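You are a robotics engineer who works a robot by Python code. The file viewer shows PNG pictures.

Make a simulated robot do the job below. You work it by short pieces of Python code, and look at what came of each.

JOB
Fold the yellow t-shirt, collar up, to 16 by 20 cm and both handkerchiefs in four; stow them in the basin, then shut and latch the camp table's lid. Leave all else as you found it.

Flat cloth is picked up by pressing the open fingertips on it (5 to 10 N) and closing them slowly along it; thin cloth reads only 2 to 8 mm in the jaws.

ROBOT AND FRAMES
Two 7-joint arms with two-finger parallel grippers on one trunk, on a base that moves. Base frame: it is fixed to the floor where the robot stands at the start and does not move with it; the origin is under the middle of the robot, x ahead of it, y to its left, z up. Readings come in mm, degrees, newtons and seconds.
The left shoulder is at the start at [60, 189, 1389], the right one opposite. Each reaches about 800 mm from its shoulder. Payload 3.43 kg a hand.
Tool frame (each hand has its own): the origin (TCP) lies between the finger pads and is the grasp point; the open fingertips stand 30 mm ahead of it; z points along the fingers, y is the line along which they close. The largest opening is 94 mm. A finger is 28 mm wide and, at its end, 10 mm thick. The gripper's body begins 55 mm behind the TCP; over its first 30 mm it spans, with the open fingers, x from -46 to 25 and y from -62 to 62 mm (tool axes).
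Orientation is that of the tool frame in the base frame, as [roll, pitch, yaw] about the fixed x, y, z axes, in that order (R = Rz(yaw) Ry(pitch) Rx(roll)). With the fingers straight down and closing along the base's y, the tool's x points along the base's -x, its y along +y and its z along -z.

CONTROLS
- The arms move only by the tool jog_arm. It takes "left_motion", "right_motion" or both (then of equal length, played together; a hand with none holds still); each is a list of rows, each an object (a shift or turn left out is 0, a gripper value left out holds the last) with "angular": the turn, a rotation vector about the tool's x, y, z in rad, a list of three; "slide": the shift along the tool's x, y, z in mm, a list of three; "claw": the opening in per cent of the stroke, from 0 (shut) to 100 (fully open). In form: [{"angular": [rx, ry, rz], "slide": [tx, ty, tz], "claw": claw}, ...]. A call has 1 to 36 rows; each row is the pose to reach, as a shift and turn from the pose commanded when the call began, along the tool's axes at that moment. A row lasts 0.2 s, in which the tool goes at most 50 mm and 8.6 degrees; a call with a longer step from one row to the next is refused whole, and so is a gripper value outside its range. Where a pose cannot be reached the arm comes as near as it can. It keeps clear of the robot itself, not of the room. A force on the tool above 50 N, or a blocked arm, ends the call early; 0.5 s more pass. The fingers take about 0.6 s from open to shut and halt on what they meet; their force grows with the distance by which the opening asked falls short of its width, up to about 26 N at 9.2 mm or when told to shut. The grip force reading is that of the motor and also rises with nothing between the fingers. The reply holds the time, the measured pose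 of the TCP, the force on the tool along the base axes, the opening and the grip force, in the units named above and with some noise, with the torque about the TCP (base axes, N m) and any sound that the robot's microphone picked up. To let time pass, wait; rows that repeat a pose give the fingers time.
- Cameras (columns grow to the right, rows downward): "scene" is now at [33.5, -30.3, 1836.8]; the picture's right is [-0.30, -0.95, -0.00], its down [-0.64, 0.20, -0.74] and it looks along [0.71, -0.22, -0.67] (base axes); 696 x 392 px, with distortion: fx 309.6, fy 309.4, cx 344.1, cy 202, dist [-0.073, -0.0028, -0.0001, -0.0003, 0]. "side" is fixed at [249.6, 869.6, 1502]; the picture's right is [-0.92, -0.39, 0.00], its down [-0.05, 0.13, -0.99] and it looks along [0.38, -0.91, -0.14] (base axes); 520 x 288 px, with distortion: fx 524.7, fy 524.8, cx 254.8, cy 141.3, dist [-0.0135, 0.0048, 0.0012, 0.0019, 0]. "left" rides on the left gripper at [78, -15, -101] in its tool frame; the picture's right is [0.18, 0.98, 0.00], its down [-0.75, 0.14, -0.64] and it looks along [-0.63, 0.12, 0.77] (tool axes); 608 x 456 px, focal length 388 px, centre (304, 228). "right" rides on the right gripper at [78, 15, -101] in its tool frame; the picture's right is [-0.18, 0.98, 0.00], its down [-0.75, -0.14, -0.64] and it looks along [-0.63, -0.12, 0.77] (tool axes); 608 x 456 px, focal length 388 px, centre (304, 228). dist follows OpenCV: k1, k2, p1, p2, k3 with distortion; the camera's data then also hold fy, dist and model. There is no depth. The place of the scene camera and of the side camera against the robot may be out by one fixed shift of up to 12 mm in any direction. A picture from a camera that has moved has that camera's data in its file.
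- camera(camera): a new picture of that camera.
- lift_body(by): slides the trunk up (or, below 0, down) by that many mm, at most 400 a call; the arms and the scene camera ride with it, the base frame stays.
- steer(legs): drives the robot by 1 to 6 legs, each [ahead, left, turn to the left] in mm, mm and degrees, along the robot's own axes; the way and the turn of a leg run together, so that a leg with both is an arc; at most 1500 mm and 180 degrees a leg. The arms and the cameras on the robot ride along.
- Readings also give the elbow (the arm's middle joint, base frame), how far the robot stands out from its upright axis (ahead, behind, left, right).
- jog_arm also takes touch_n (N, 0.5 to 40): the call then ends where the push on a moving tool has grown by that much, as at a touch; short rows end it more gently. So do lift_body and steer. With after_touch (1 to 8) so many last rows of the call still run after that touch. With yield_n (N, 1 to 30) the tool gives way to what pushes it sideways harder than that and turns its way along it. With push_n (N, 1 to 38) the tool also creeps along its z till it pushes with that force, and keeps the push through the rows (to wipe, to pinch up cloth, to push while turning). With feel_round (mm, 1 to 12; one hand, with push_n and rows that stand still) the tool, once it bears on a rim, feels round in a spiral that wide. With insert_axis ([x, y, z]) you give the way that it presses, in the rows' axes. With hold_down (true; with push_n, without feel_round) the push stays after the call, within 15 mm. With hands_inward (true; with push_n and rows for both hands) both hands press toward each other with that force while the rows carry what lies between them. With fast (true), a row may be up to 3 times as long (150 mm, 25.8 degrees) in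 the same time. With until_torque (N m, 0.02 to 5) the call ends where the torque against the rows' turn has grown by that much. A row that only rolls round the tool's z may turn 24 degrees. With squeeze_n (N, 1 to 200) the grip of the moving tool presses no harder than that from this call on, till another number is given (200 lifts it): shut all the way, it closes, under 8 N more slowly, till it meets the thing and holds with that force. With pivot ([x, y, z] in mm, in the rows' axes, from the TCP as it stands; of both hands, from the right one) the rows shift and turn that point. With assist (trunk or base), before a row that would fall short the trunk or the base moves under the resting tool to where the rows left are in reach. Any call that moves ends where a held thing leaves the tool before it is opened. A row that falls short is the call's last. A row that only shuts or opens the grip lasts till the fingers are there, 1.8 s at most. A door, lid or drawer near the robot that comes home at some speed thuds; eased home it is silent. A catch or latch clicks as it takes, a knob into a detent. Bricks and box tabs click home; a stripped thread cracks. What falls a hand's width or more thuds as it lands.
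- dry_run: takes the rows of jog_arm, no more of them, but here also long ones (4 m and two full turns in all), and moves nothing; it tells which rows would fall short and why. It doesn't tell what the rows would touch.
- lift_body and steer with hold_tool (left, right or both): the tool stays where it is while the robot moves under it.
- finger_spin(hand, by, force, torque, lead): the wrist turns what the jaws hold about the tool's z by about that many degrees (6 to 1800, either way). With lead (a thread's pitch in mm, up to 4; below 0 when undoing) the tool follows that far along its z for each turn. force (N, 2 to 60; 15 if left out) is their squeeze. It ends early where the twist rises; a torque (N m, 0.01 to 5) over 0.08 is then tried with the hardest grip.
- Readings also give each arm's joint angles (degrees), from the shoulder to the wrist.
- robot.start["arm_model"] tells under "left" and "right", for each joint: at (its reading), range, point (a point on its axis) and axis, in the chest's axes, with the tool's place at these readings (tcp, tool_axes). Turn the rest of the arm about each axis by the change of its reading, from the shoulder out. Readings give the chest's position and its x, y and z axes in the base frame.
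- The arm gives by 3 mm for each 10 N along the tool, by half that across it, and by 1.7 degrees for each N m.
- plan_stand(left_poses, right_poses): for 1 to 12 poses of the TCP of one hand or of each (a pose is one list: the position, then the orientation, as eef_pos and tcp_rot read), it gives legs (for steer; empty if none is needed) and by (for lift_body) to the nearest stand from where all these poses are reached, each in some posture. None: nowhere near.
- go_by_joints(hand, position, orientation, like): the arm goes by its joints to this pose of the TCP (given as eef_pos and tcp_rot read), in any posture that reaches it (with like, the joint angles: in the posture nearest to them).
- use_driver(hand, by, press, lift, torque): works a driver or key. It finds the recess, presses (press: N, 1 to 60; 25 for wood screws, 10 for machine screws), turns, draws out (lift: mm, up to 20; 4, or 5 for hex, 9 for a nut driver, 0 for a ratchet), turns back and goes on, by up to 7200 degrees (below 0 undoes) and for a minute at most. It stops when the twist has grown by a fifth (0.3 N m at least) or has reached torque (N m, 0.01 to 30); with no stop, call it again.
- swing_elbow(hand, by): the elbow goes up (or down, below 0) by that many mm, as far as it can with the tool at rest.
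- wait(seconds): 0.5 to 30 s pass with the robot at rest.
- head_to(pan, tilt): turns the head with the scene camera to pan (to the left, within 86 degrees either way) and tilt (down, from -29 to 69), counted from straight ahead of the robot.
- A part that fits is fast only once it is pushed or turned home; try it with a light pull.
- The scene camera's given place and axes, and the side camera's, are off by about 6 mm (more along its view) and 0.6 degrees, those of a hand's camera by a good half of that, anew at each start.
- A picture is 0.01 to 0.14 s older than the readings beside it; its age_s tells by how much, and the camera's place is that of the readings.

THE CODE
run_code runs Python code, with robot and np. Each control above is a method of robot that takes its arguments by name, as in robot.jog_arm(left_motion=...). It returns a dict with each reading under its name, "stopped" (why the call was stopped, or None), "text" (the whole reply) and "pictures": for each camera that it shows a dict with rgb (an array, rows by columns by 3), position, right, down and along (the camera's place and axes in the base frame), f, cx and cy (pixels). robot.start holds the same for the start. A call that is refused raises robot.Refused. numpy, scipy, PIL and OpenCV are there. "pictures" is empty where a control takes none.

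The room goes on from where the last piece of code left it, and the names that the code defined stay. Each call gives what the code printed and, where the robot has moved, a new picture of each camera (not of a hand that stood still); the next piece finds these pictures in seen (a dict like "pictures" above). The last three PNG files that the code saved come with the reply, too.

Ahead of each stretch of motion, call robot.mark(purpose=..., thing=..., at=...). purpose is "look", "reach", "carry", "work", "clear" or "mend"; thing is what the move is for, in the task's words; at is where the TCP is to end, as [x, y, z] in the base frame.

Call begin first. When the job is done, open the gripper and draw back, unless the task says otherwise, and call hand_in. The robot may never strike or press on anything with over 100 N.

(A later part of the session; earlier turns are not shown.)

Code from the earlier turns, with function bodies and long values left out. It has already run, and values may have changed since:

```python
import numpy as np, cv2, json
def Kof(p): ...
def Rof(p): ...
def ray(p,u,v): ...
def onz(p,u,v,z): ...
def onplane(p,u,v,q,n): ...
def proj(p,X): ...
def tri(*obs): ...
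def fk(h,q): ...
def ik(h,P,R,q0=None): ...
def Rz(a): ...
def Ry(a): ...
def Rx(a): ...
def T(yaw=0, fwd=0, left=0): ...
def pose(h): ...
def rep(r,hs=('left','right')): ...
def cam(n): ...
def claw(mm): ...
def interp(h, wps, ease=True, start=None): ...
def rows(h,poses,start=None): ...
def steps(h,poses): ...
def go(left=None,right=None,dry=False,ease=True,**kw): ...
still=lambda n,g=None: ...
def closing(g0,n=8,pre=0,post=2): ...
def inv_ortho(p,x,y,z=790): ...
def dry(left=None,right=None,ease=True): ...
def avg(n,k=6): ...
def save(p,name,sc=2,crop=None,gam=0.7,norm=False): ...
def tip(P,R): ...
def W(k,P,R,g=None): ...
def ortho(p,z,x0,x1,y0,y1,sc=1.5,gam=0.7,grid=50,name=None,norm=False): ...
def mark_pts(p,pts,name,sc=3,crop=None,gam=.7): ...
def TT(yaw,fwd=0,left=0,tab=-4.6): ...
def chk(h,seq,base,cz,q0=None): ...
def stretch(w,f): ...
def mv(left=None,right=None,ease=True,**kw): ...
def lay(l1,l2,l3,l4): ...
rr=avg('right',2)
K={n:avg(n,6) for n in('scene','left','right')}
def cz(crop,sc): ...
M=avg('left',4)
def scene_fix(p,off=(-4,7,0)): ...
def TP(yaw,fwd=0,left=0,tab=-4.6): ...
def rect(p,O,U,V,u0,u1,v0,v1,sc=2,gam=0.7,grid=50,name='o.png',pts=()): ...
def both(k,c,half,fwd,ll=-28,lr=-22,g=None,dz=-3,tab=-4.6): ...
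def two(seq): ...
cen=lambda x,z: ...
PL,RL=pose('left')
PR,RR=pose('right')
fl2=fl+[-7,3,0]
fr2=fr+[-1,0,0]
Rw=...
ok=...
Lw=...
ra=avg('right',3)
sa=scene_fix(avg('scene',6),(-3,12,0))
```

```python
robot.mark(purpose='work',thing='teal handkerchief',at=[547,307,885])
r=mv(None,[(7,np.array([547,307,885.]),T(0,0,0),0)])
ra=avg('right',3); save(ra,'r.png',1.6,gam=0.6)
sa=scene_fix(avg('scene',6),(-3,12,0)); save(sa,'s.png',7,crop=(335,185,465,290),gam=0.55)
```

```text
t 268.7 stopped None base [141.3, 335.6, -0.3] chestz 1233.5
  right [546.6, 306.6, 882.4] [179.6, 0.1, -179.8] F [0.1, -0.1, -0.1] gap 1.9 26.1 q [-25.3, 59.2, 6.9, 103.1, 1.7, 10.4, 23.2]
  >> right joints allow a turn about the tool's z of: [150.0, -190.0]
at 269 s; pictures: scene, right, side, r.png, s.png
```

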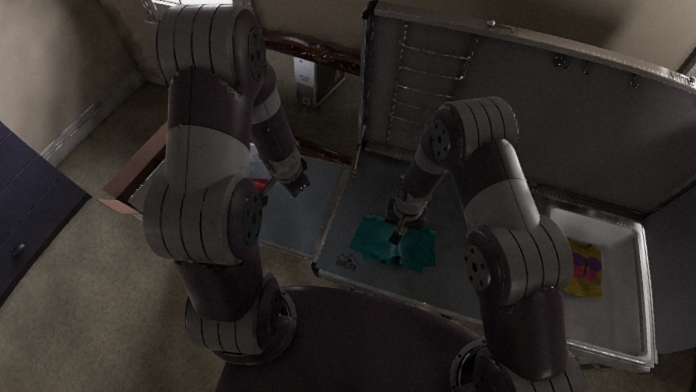

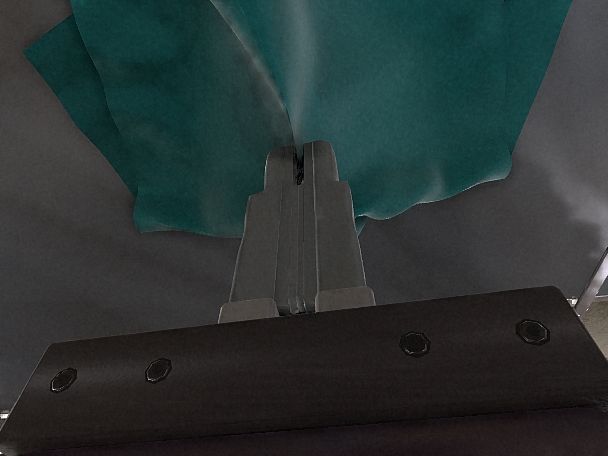

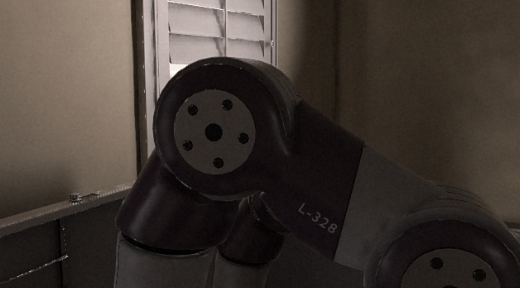

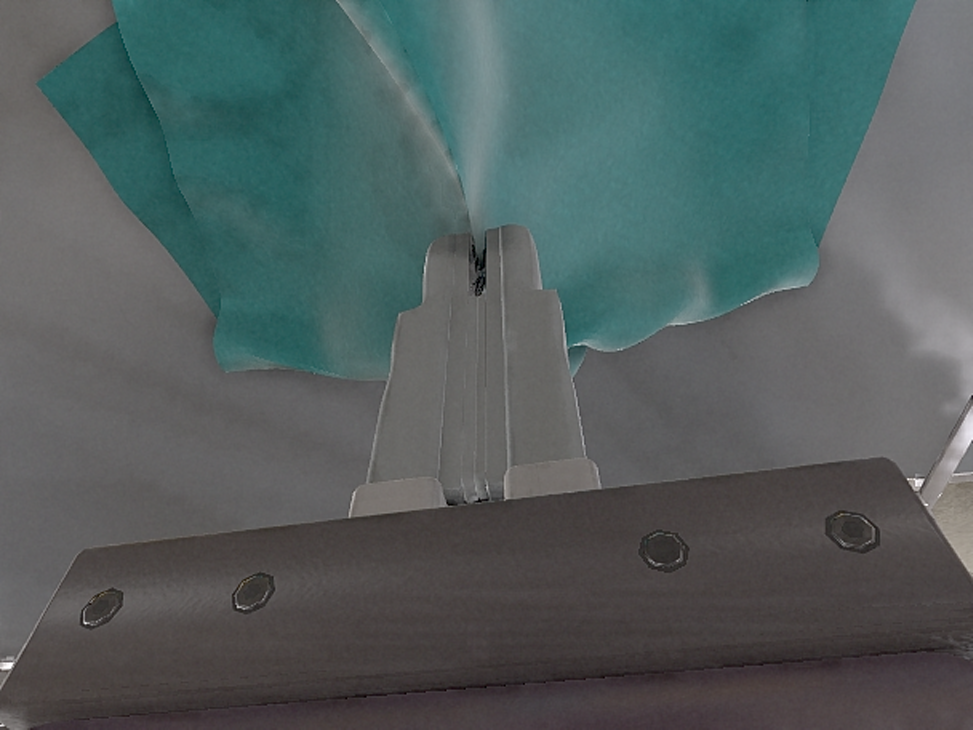

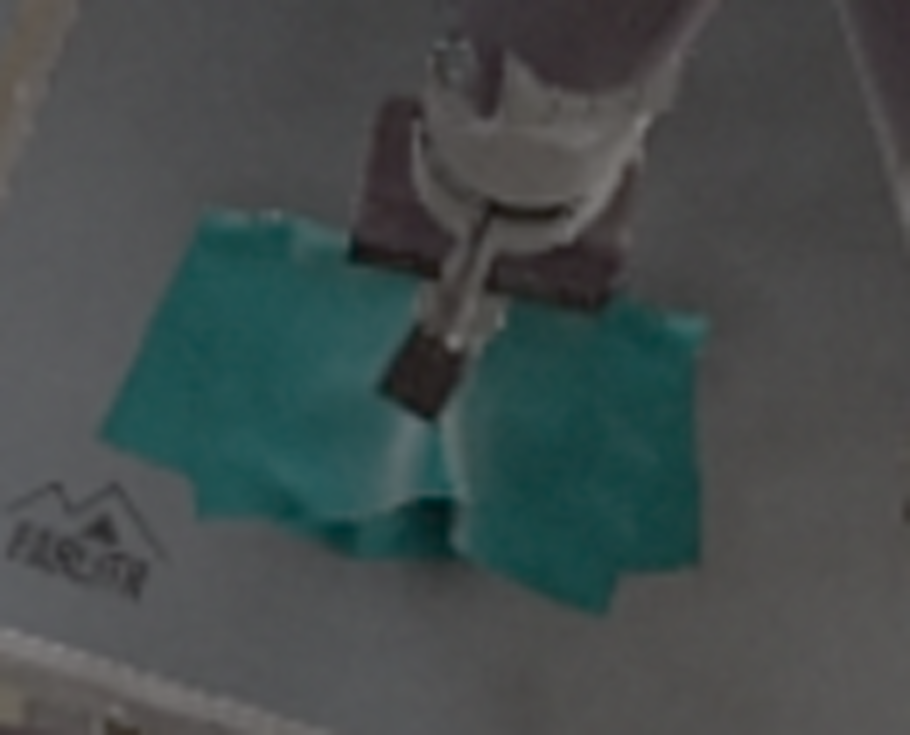

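```python
robot.mark(purpose='mend',thing='teal handkerchief',at=[547,307,820])
r=mv(None,[(8,np.array([547,307,821.]),T(0,0,0),0)])
ra=avg('right',3); save(ra,'r.png',1.6,gam=0.6)
sa=scene_fix(avg('scene',6),(-3,12,0)); ortho(sa,796,420,700,130,500,2.6,name='o.png');
```

```text
t 270.7 stopped None base [141.3, 335.6, -0.3] chestz 1233.4
  right [547.2, 306.6, 820.8] [-179.7, -0.2, -179.9] F [0.0, -0.4, 0.6] gap 1.9 25.9 q [-25.5, 69.5, 8.0, 94.7, -1.3, 8.0, 26.5]
  >> right joints allow a turn about the tool's z of: [150.0, -200.0]
at 271 s; pictures: scene, right, side, r.png, o.png
```

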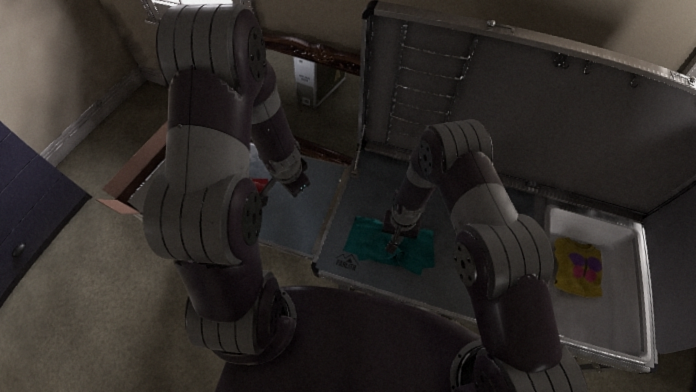

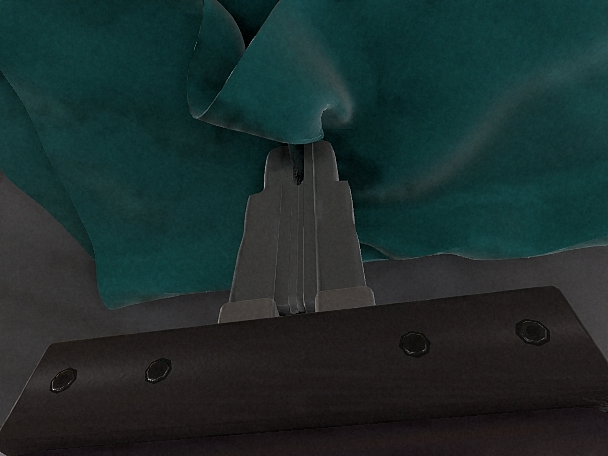

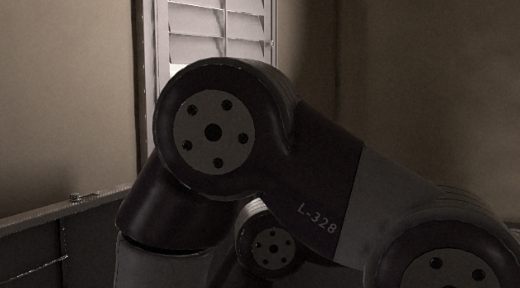

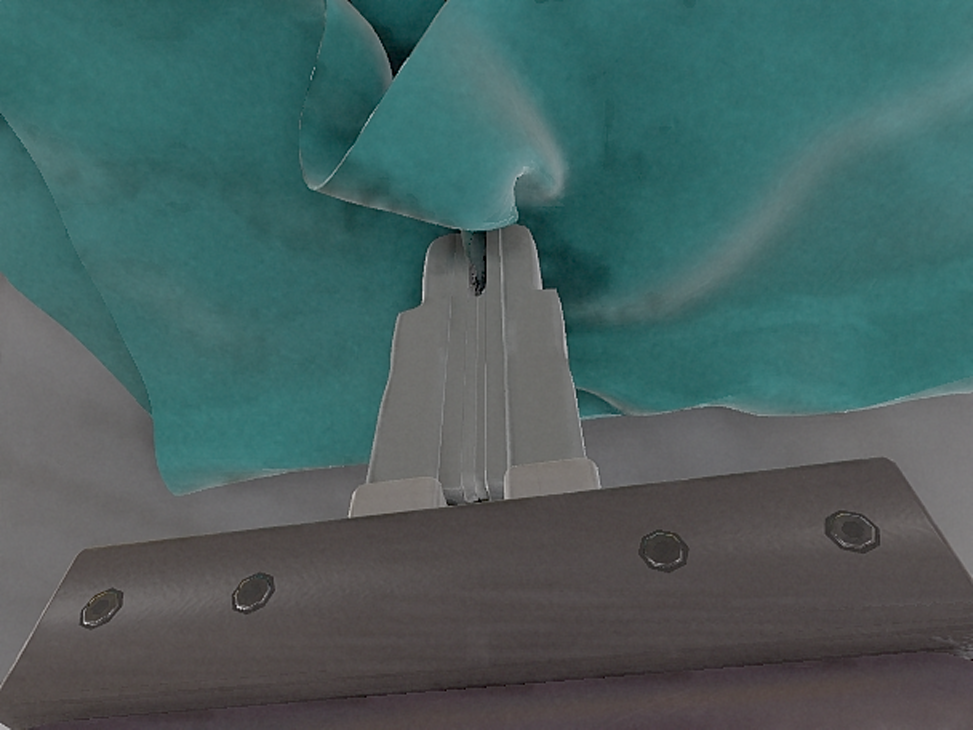

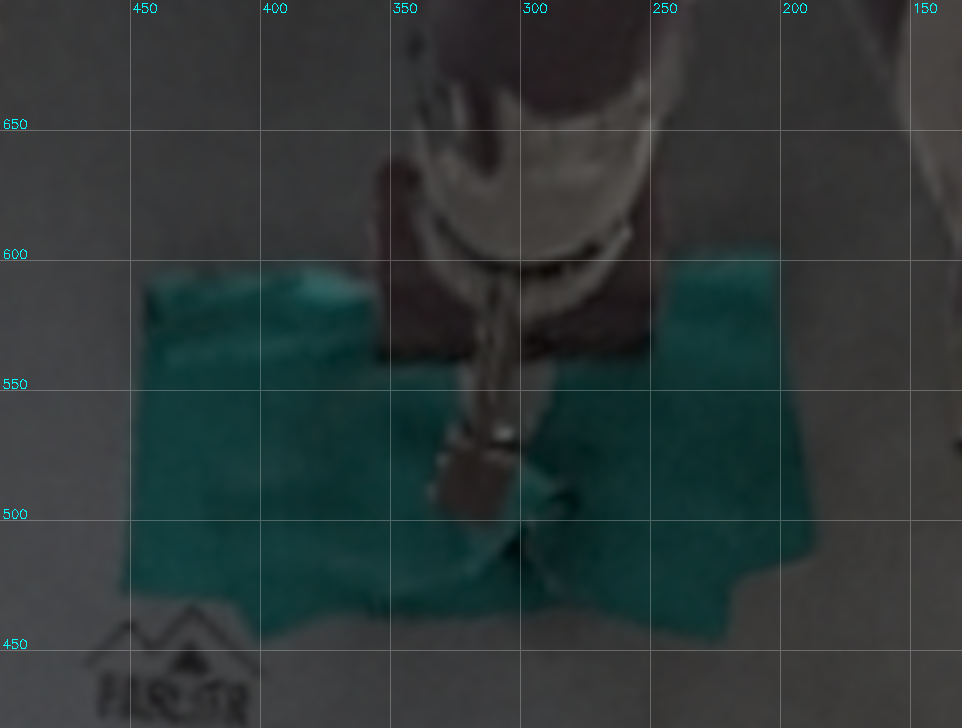

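```python
rows_=still(2,0)+[{'slide':[0,0,0],'claw':claw(g)} for g in np.linspace(14,50,7)]+still(1,50)
r=rep(robot.jog_arm(right_motion=rows_,push_n=4),['right'])
PR,RR=pose('right')
Lw=[W(6,[540,560,965],T(-45,11,6),45),W(18,[525,410,870],T(-82,0,-3),75)]
Rw=[(4,PR+[0,0,45],RR,50),W(18,[535,225,865],T(84,0,3),75)]
robot.mark(purpose='mend',thing='teal handkerchief',at=[535,225,895])
r=mv(Lw,Rw)
sa=scene_fix(avg('scene',6),(-3,12,0)); ortho(sa,796,420,700,130,500,2.6,name='o.png')
la=avg('left',4); ra=avg('right',4)
ortho(la,796,420,660,200,500,2.6,name='l.png'); ortho(ra,791,420,660,130,430,2.6,name='r.png');
```

```text
t 273.1 stopped None base [141.3, 335.6, -0.3] chestz 1233.5
  right [547.6, 307.4, 816.5] [-179.9, -0.2, 179.8] F [-0.8, 0.7, 4.5] gap 49.6 0.0 q [-25.4, 70.4, 8.0, 93.7, 0.0, 8.1, 25.4]
  >> right joints allow a turn about the tool's z of: [150.0, -200.0]
t 278.4 stopped None base [141.3, 335.6, -0.3] chestz 1233.4
  left [525.5, 411.7, 899.2] [-179.3, 2.7, 98.4] F [0.1, 0.4, 0.4] gap 76.0 0.0 q [-16.9, 53.6, 8.3, 114.0, 37.8, 4.4, -102.2]
  right [535.0, 223.2, 893.7] [179.5, 2.9, -95.8] F [0.0, -0.2, -0.1] gap 74.7 0.0 q [-11.9, 40.8, 34.1, 96.6, 19.8, 8.6, -92.0]
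  >> left joints allow a turn about the tool's z of: [90.0, -290.0]
  >> right joints allow a turn about the tool's z of: [290.0, -90.0]
at 278 s; pictures: scene, right, left, side, o.png, l.png, r.png
```

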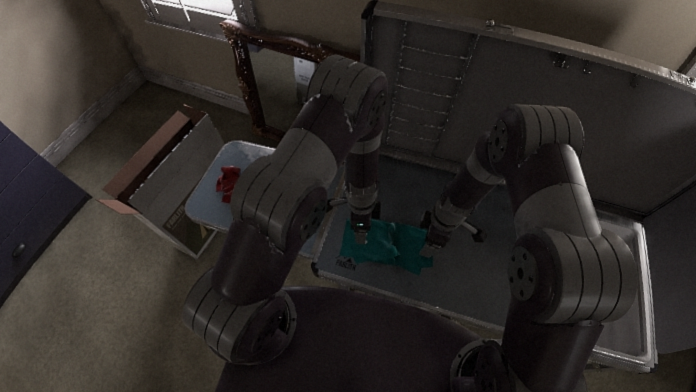

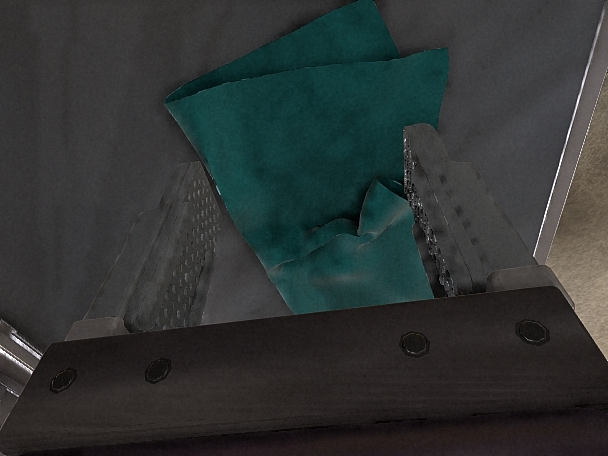

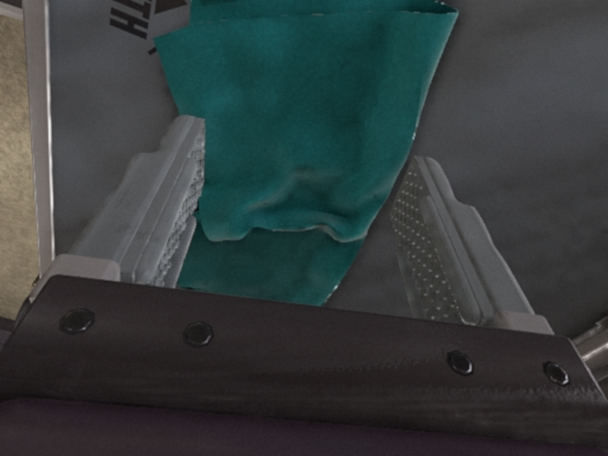

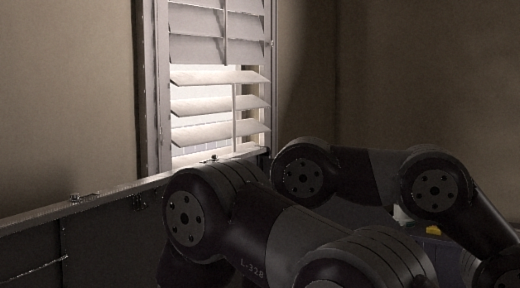

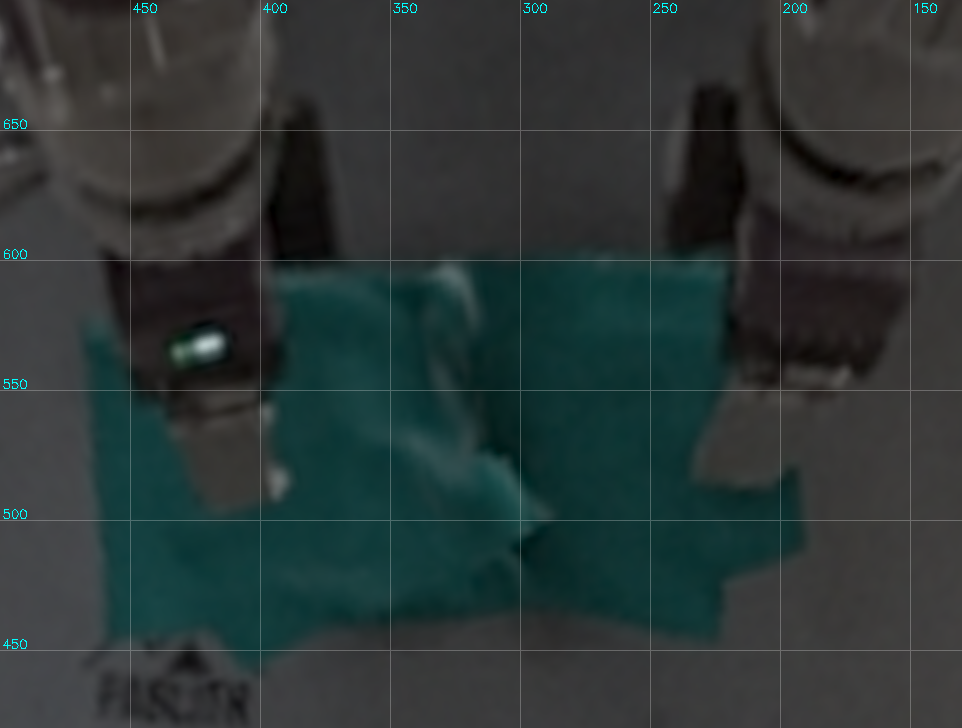

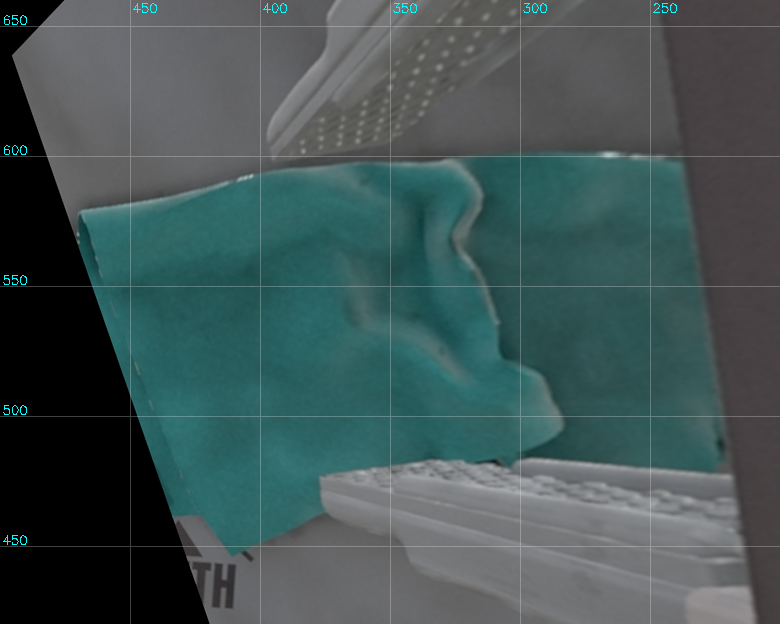

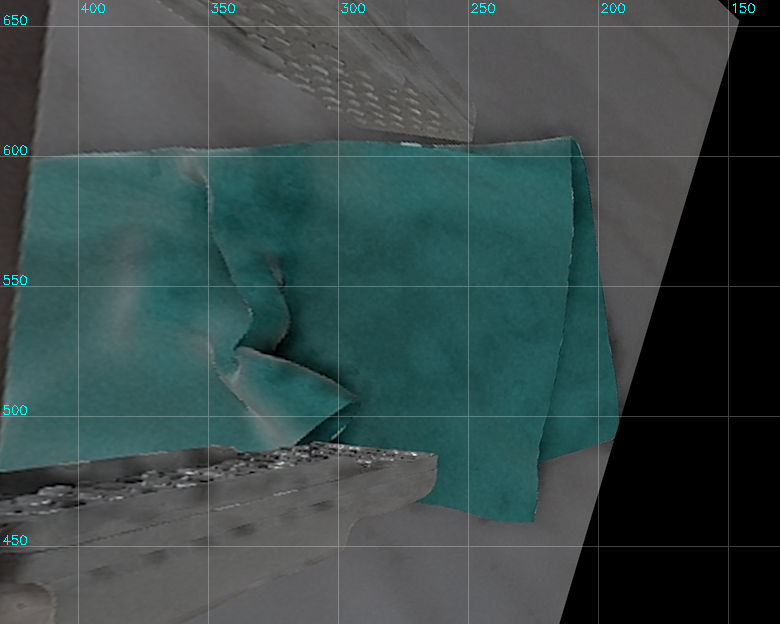

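```python
pl=np.array([482,403,792.5+7]); pr=np.array([498,245,787.2+7])
Lw=[W(5,pl+[8,2,30],T(-74,0,0),10),W(9,pl,T(-70,0,0),10)]
Rw=[W(5,pr+[8,-3,30],T(84,0,0),10),W(9,pr,T(84,0,0),10)]
robot.mark(purpose='mend',thing='teal handkerchief',at=[524,217,820])
r=mv(Lw,Rw)
pl2=np.array([486,444,pl[2]]); pr2=np.array([524,217,pr[2]])
Lw=[W(5,pl,T(-70,0,0),10),W(17,pl2,T(-87,0,0),10),W(18,pl2,T(-87,0,0),10)]
Rw=[W(5,pr,T(84,0,0),10),W(17,pr2,T(97,0,0),10),W(18,pr2,T(97,0,0),10)]
r=mv(Lw,Rw,push_n=3)
sa=scene_fix(avg('scene',6),(-3,12,0)); ortho(sa,796,420,700,130,500,2.6,name='o.png')
la=avg('left',4); ra=avg('right',4)
ortho(la,796,420,660,200,500,2.6,name='l.png'); ortho(ra,791,420,660,130,430,2.6,name='r.png');
```

```text
t 281.1 stopped None base [141.3, 335.6, -0.3] chestz 1233.4
  left [481.6, 403.1, 829.6] [180.0, 0.2, 109.9] F [-0.1, 0.3, 0.2] gap 10.8 0.1 q [-22.6, 43.3, 49.9, 86.4, 51.9, 0.2, -99.2]
  right [497.7, 245.0, 824.1] [179.9, 0.0, -96.3] F [0.0, 0.4, -0.1] gap 9.0 0.1 q [-19.2, 49.5, 41.0, 89.7, 15.1, -0.2, -79.8]
  >> left joints allow a turn about the tool's z of: [280.0, -360.0]
  >> right joints allow a turn about the tool's z of: [360.0, -270.0]
t 284.9 stopped None base [141.3, 335.6, -0.3] chestz 1233.6
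  left [486.1, 443.6, 821.6] [179.8, 0.2, 93.1] F [0.1, -0.8, 2.9] gap 9.6 0.4 q [-15.0, 40.5, 57.6, 81.4, 38.3, 0.2, -110.1]
  right [524.1, 217.1, 817.2] [180.0, 0.2, -82.8] F [-0.3, 1.0, 2.6] gap 9.0 0.4 q [-13.0, 53.3, 37.5, 86.9, 4.3, 2.3, -88.7]
  >> left joints allow a turn about the tool's z of: [260.0, -360.0]
  >> right joints allow a turn about the tool's z of: [360.0, -250.0]
at 285 s; pictures: scene, right, left, side, o.png, l.png, r.png
```

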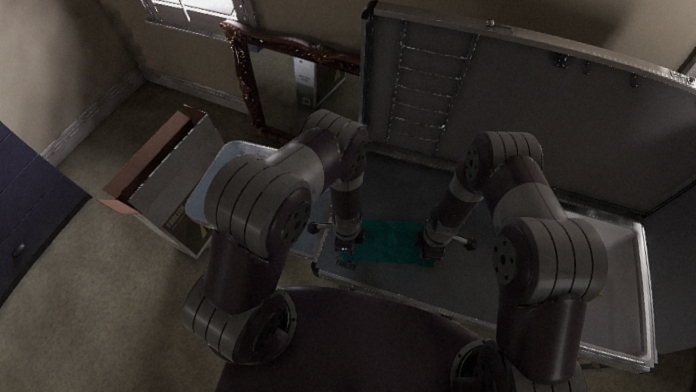

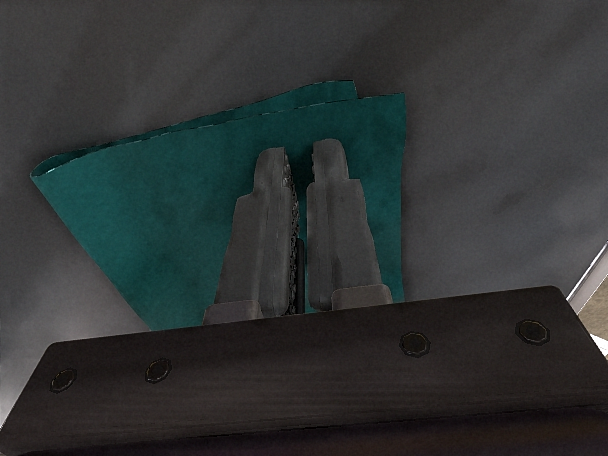

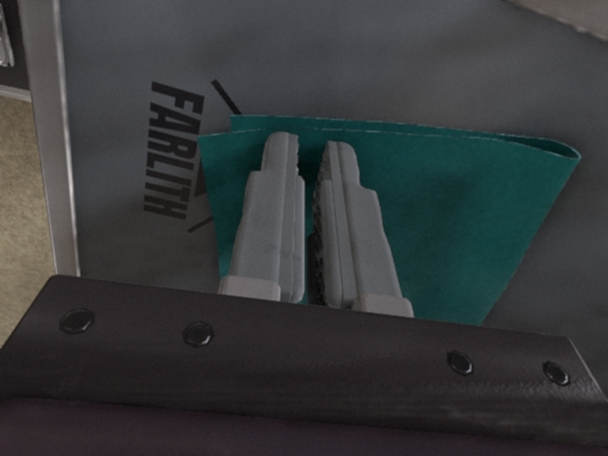

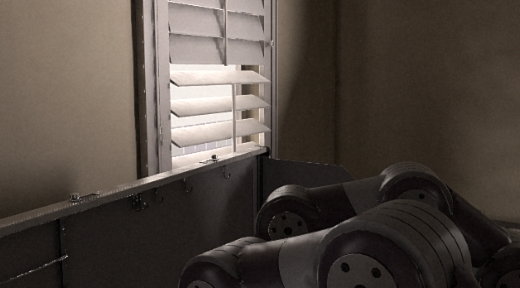

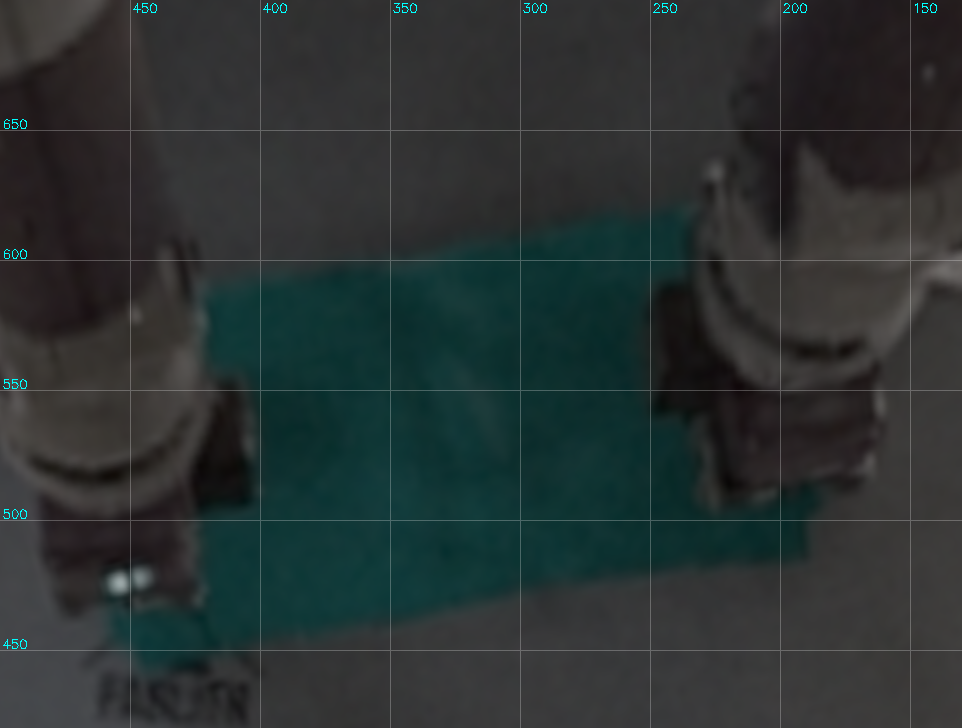

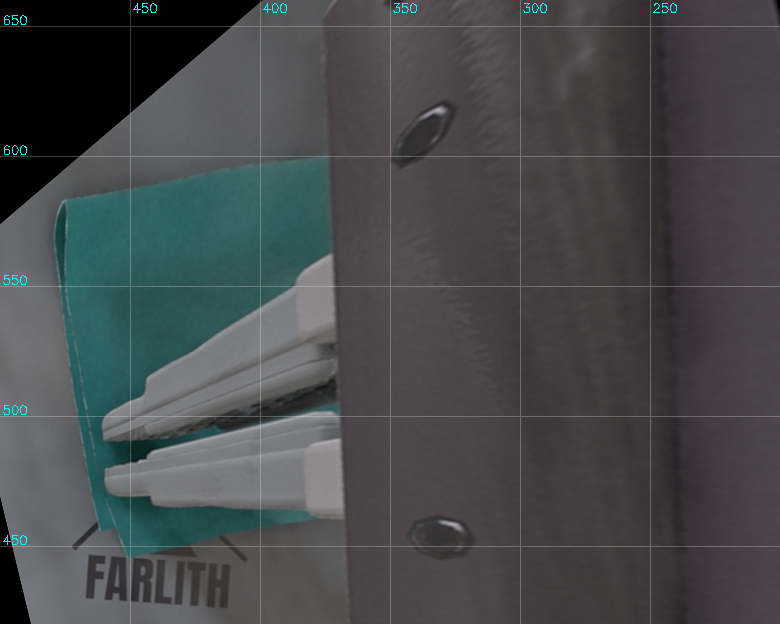

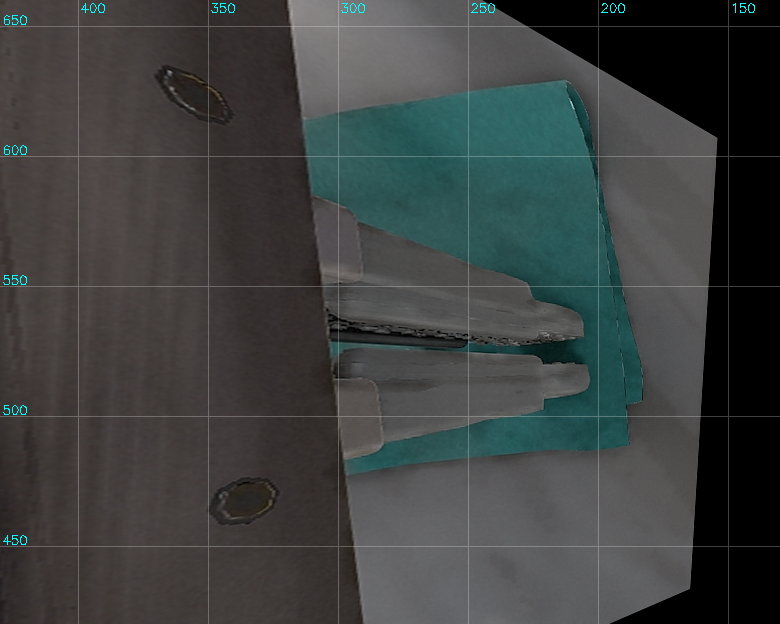

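```python
save(K['right'],'a.png',2,gam=0.6); save(rr,'b.png',2,gam=0.6); save(M,'c.png',2,gam=0.6)
```

```text
at 285 s; pictures: a.png, b.png, c.png
```

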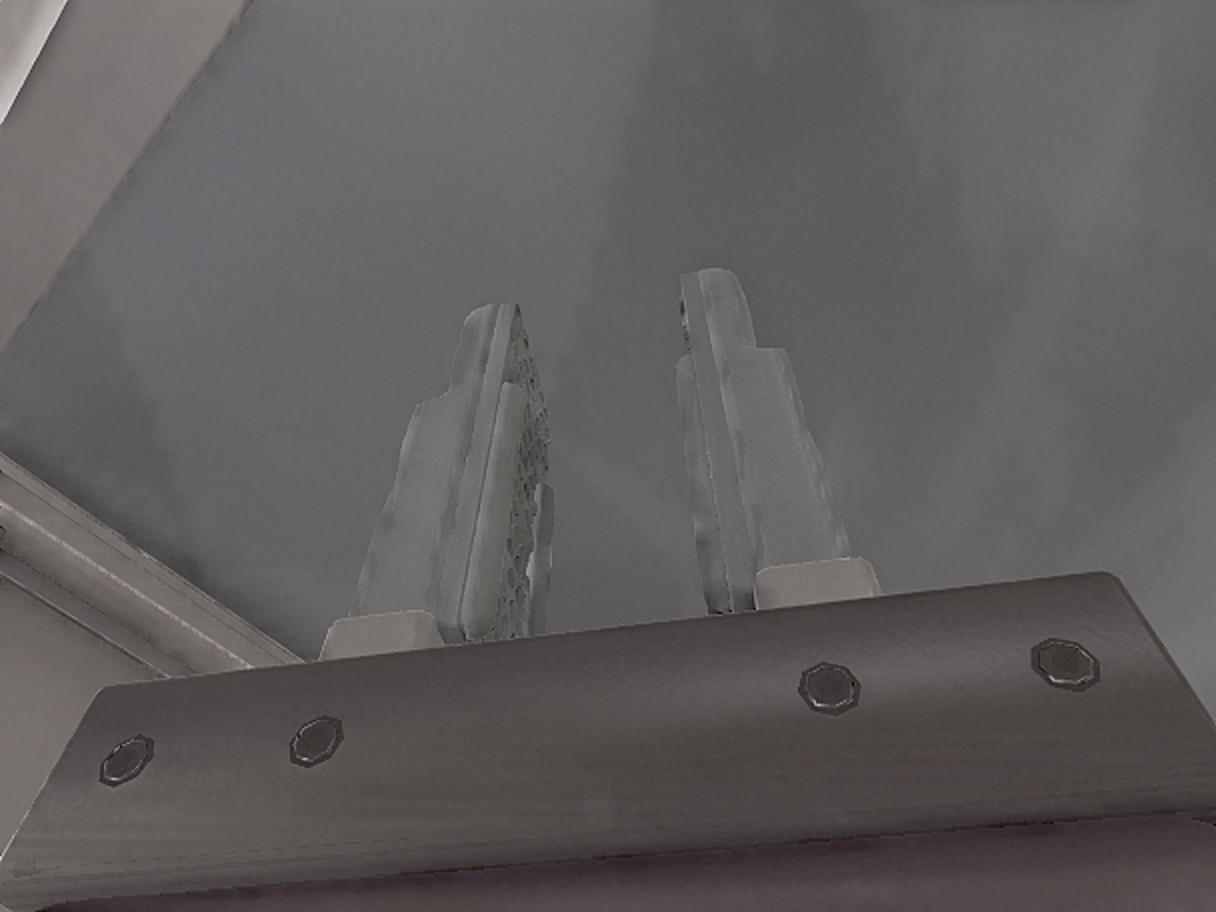

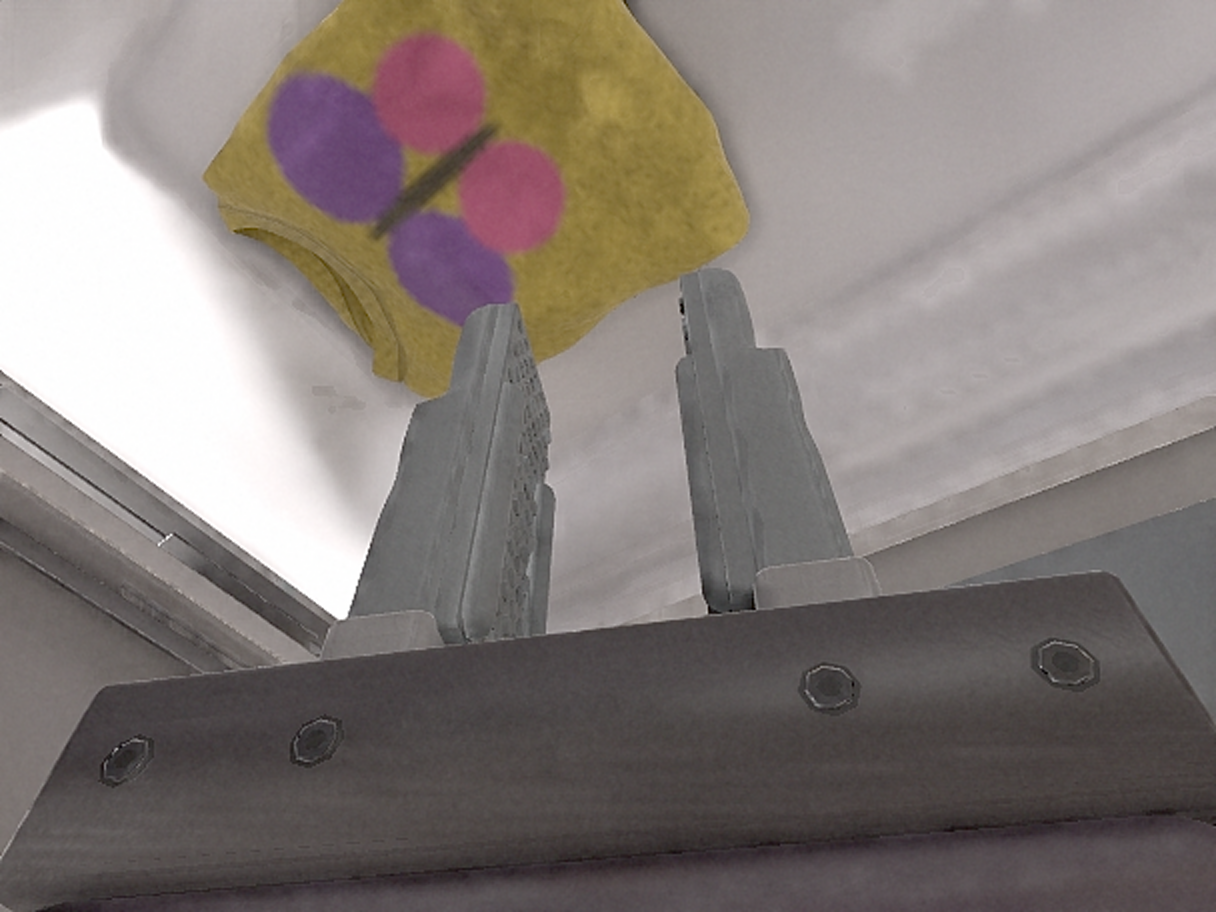

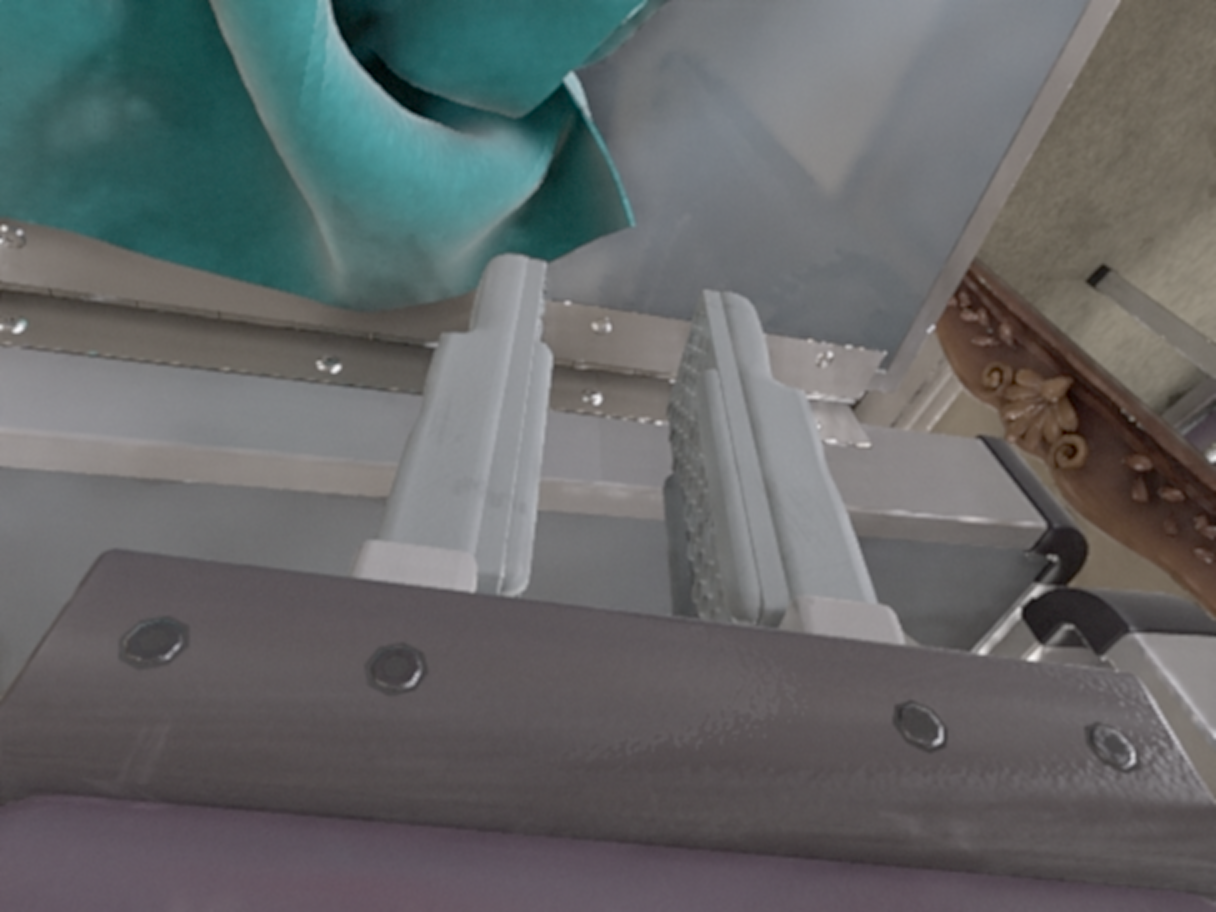

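```python
robot.mark(purpose='work',thing='teal handkerchief',at=[450,-131,817])
r=rep(robot.steer(legs=[[0,-280,0]],hold_tool='both'),['left','right'])
print(r['text'][:300])
```

```text
t 291.9 stopped None base [141.8, 51.4, -0.3] chestz 1233.4
  left [485.6, 447.1, 821.9] [-180.0, 0.4, 93.0] F [0.5, -0.5, 1.5] gap 9.6 0.0 q [35.9, 53.2, 37.2, 83.3, 2.6, 6.4, -125.3]
  right [523.9, 220.6, 816.7] [-179.8, -0.2, -82.9] F [0.3, 0.1, 1.3] gap 9.0 0.0 q [-47.9, 74.7, 16.7, 57.8, -0.7, 30.7, -48.8]
time_s: 291.9
left_eef_pos: [485.6, 447.1, 821.9]
left_tcp_rot: [-180.0, 0.4, 93.0]
left_wrist_force: [0.5, -0.5, 1.5]
left_moment: [-0.01, 0.05, 0.0]
left_finger_gap: 9.6
left_finger_force: 0.0
left_joint angles: [35.9, 53.2, 37.2, 83.3, 2.6, 6.4, -125.3]
left_elbow: [432.1, 409.9, 1292.9]
right_ee
at 292 s; pictures: scene, right, left, side
```

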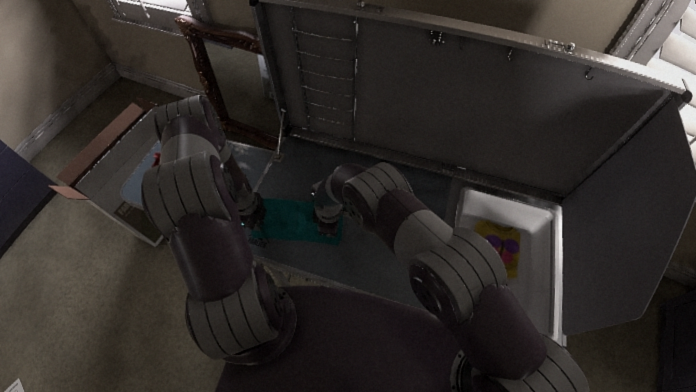

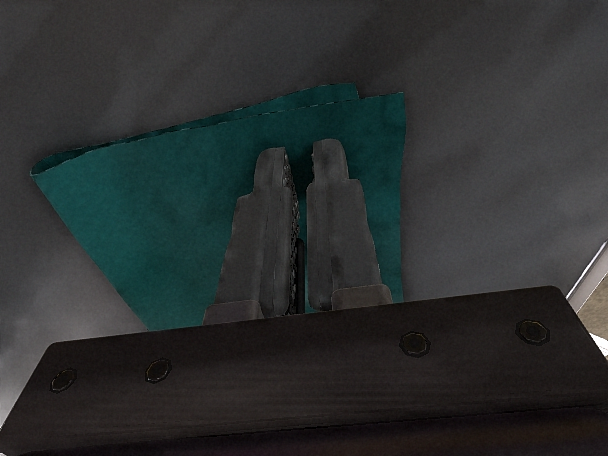

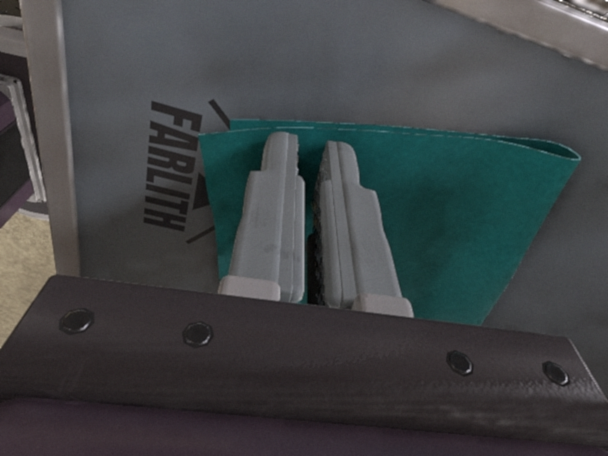

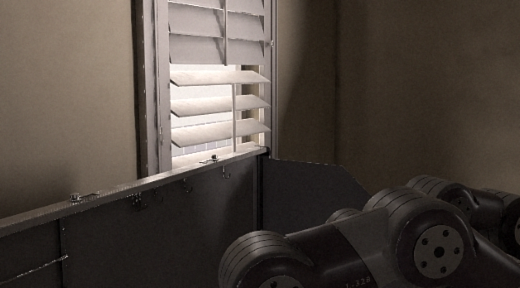

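```python
zl,zr=792.0,786.8
Lw=[W(3,[487,448,zl],T(-87,0,0),10),W(8,[490,395,zl],T(-90,0,0),10),W(24,[463,110,zl],T(-100,0,0),10)]
Rw=[W(3,[526,215,zr],T(97,0,0),10),W(8,[519,159,zr],T(94,0,0),10),W(24,[450,-127,zr],T(84,0,0),10)]
r=mv(Lw,Rw,push_n=2.5)
sa=scene_fix(avg('scene',6),(-3,9,0)); ortho(sa,793,360,640,-220,170,2.6,name='o.png')
la=avg('left',4); ra=avg('right',4)
ortho(la,796,380,620,-100,200,2.6,name='l.png'); ortho(ra,789,380,620,-220,80,2.6,name='r.png');
```

```text
t 297.5 stopped stopped in row 24 (right hand): the force on the tool passed its limit at 53 N (the readings are from after the stop); the commanded pose is now the measured one base [139.5, 56.1, -0.1] chestz 1233.4
  left [463.0, 113.8, 822.6] [179.9, -0.2, 80.2] F [0.7, -0.1, 0.0] gap 9.6 0.1 q [-26.7, 46.7, 46.0, 90.4, 5.9, -3.2, -78.8]
  right [451.9, -117.4, 819.0] [-179.6, 2.4, -94.8] F [-0.1, 1.3, 1.6] gap 9.0 0.0 q [-1.7, 46.2, 48.4, 97.0, -11.3, -12.5, -72.7]
  >> left joints allow a turn about the tool's z of: [90.0, -360.0]
  >> right joints allow a turn about the tool's z of: [250.0, -250.0]
  >> stops so far: 1, the hardest at 53 N
  >> stopped in row 24 (right hand): the force on the tool passed its limit at 53 N (the readings are from after the stop); the commanded pose is now the measured one
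at 298 s; hardest force stop 53 N; pictures: scene, right, left, side, o.png, l.png, r.png
```

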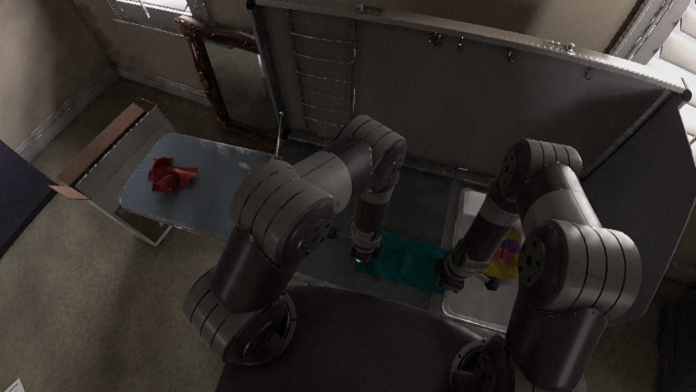

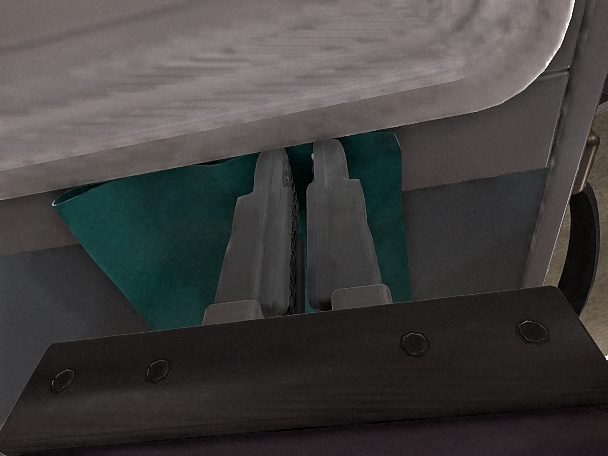

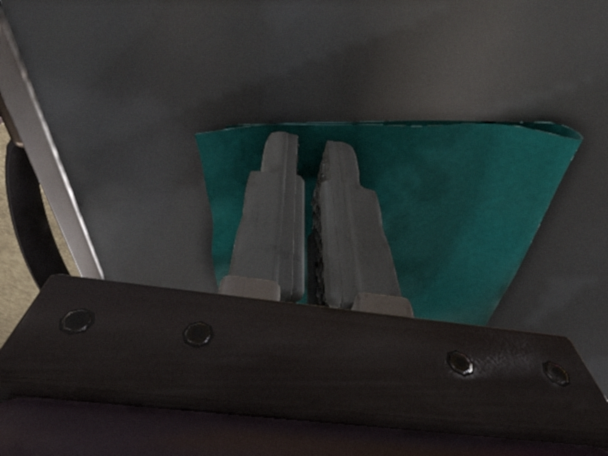

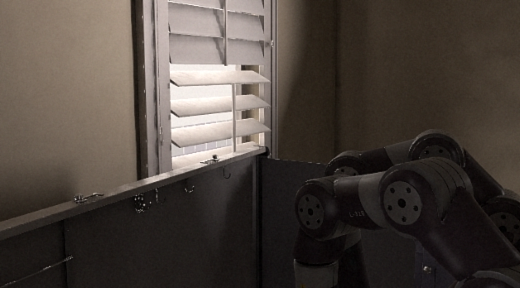

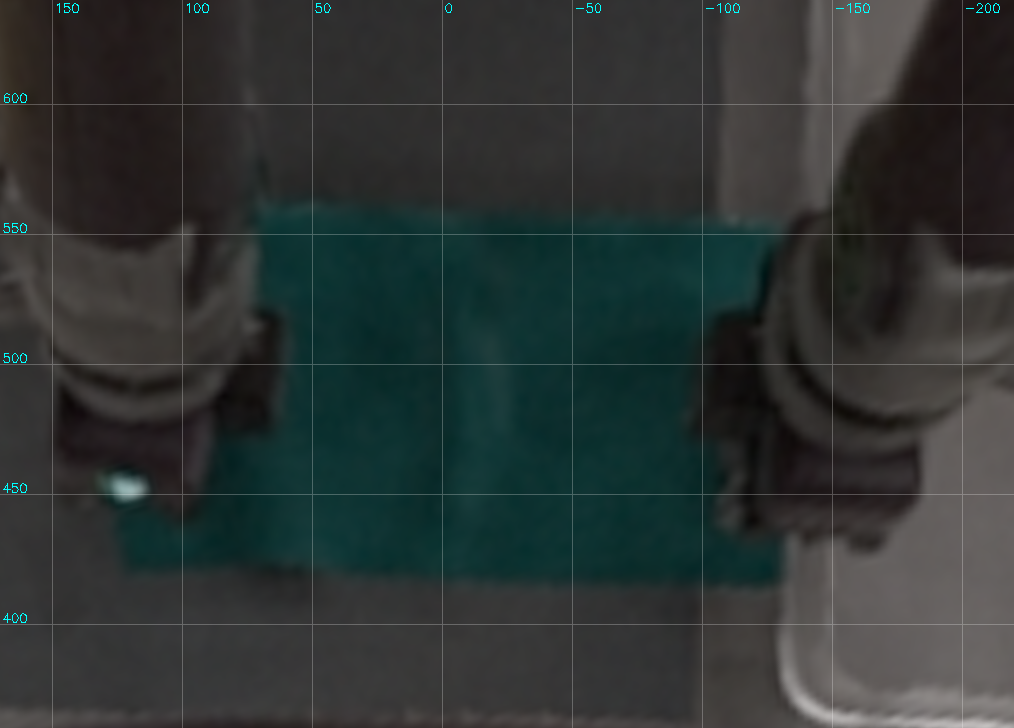

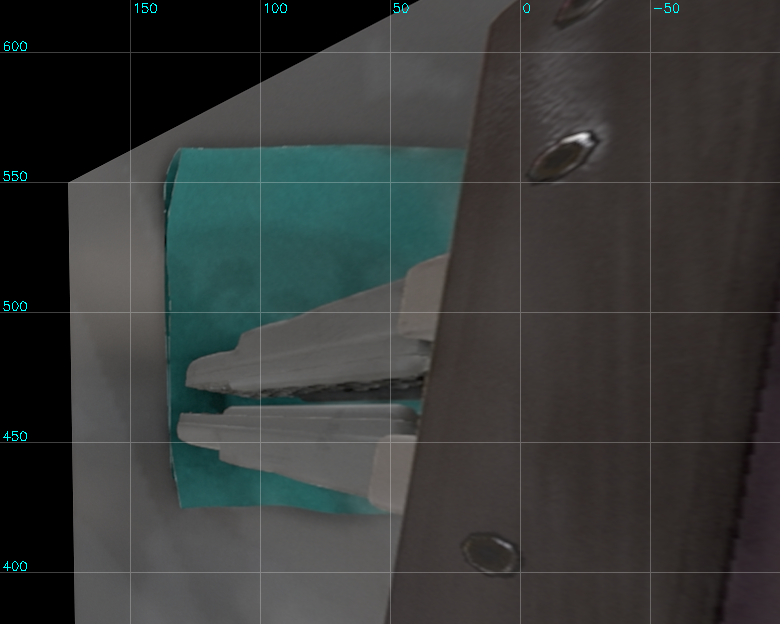

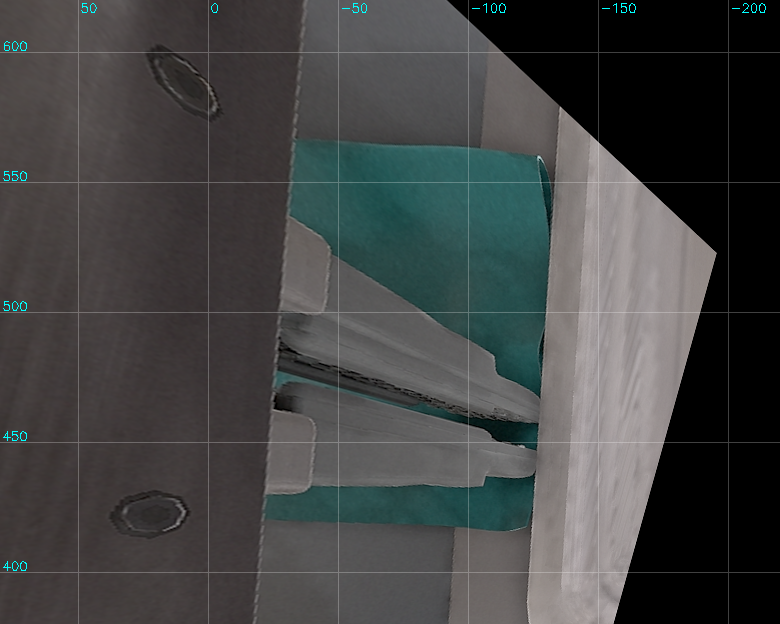

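```python
save(ra,'a.png',4,crop=(230,90,480,230),gam=0.55)
PL,RL=pose('left');PR,RR=pose('right')
Lw=[(3,PL+[0,0,22],RL,10),W(8,[545,112,822],T(-92,0,0),34),W(12,[557,112,797],T(-92,0,0),34)]
Rw=[(3,PR+[0,5,24],RR,10),W(8,[543,-103,818],T(88,0,0),34),W(12,[555,-102,792],T(88,0,0),34)]
robot.mark(purpose='mend',thing='teal handkerchief',at=[555,-102,818])
r=mv(Lw,Rw)
la=avg('left',3); ra=avg('right',3)
save(la,'l.png',1.6,gam=0.6); save(ra,'r.png',1.6,gam=0.6)
```

```text
t 301.1 stopped None base [139.5, 56.4, -0.0] chestz 1233.6
  left [557.2, 112.2, 827.1] [179.9, -0.2, 88.2] F [0.2, 0.3, 0.0] gap 33.5 0.1 q [-20.4, 69.6, 5.0, 98.4, -2.3, 6.8, -69.1]
  right [556.8, -101.1, 820.5] [179.8, -0.7, -92.4] F [0.0, -0.2, 0.2] gap 34.1 0.1 q [-5.8, 55.7, 33.4, 83.9, -5.7, 7.2, -76.2]
  >> left joints allow a turn about the tool's z of: [100.0, -240.0]
  >> right joints allow a turn about the tool's z of: [250.0, -100.0]
  >> stops so far: 1, the hardest at 53 N
at 301 s; pictures: scene, right, left, side, a.png, l.png, r.png
```

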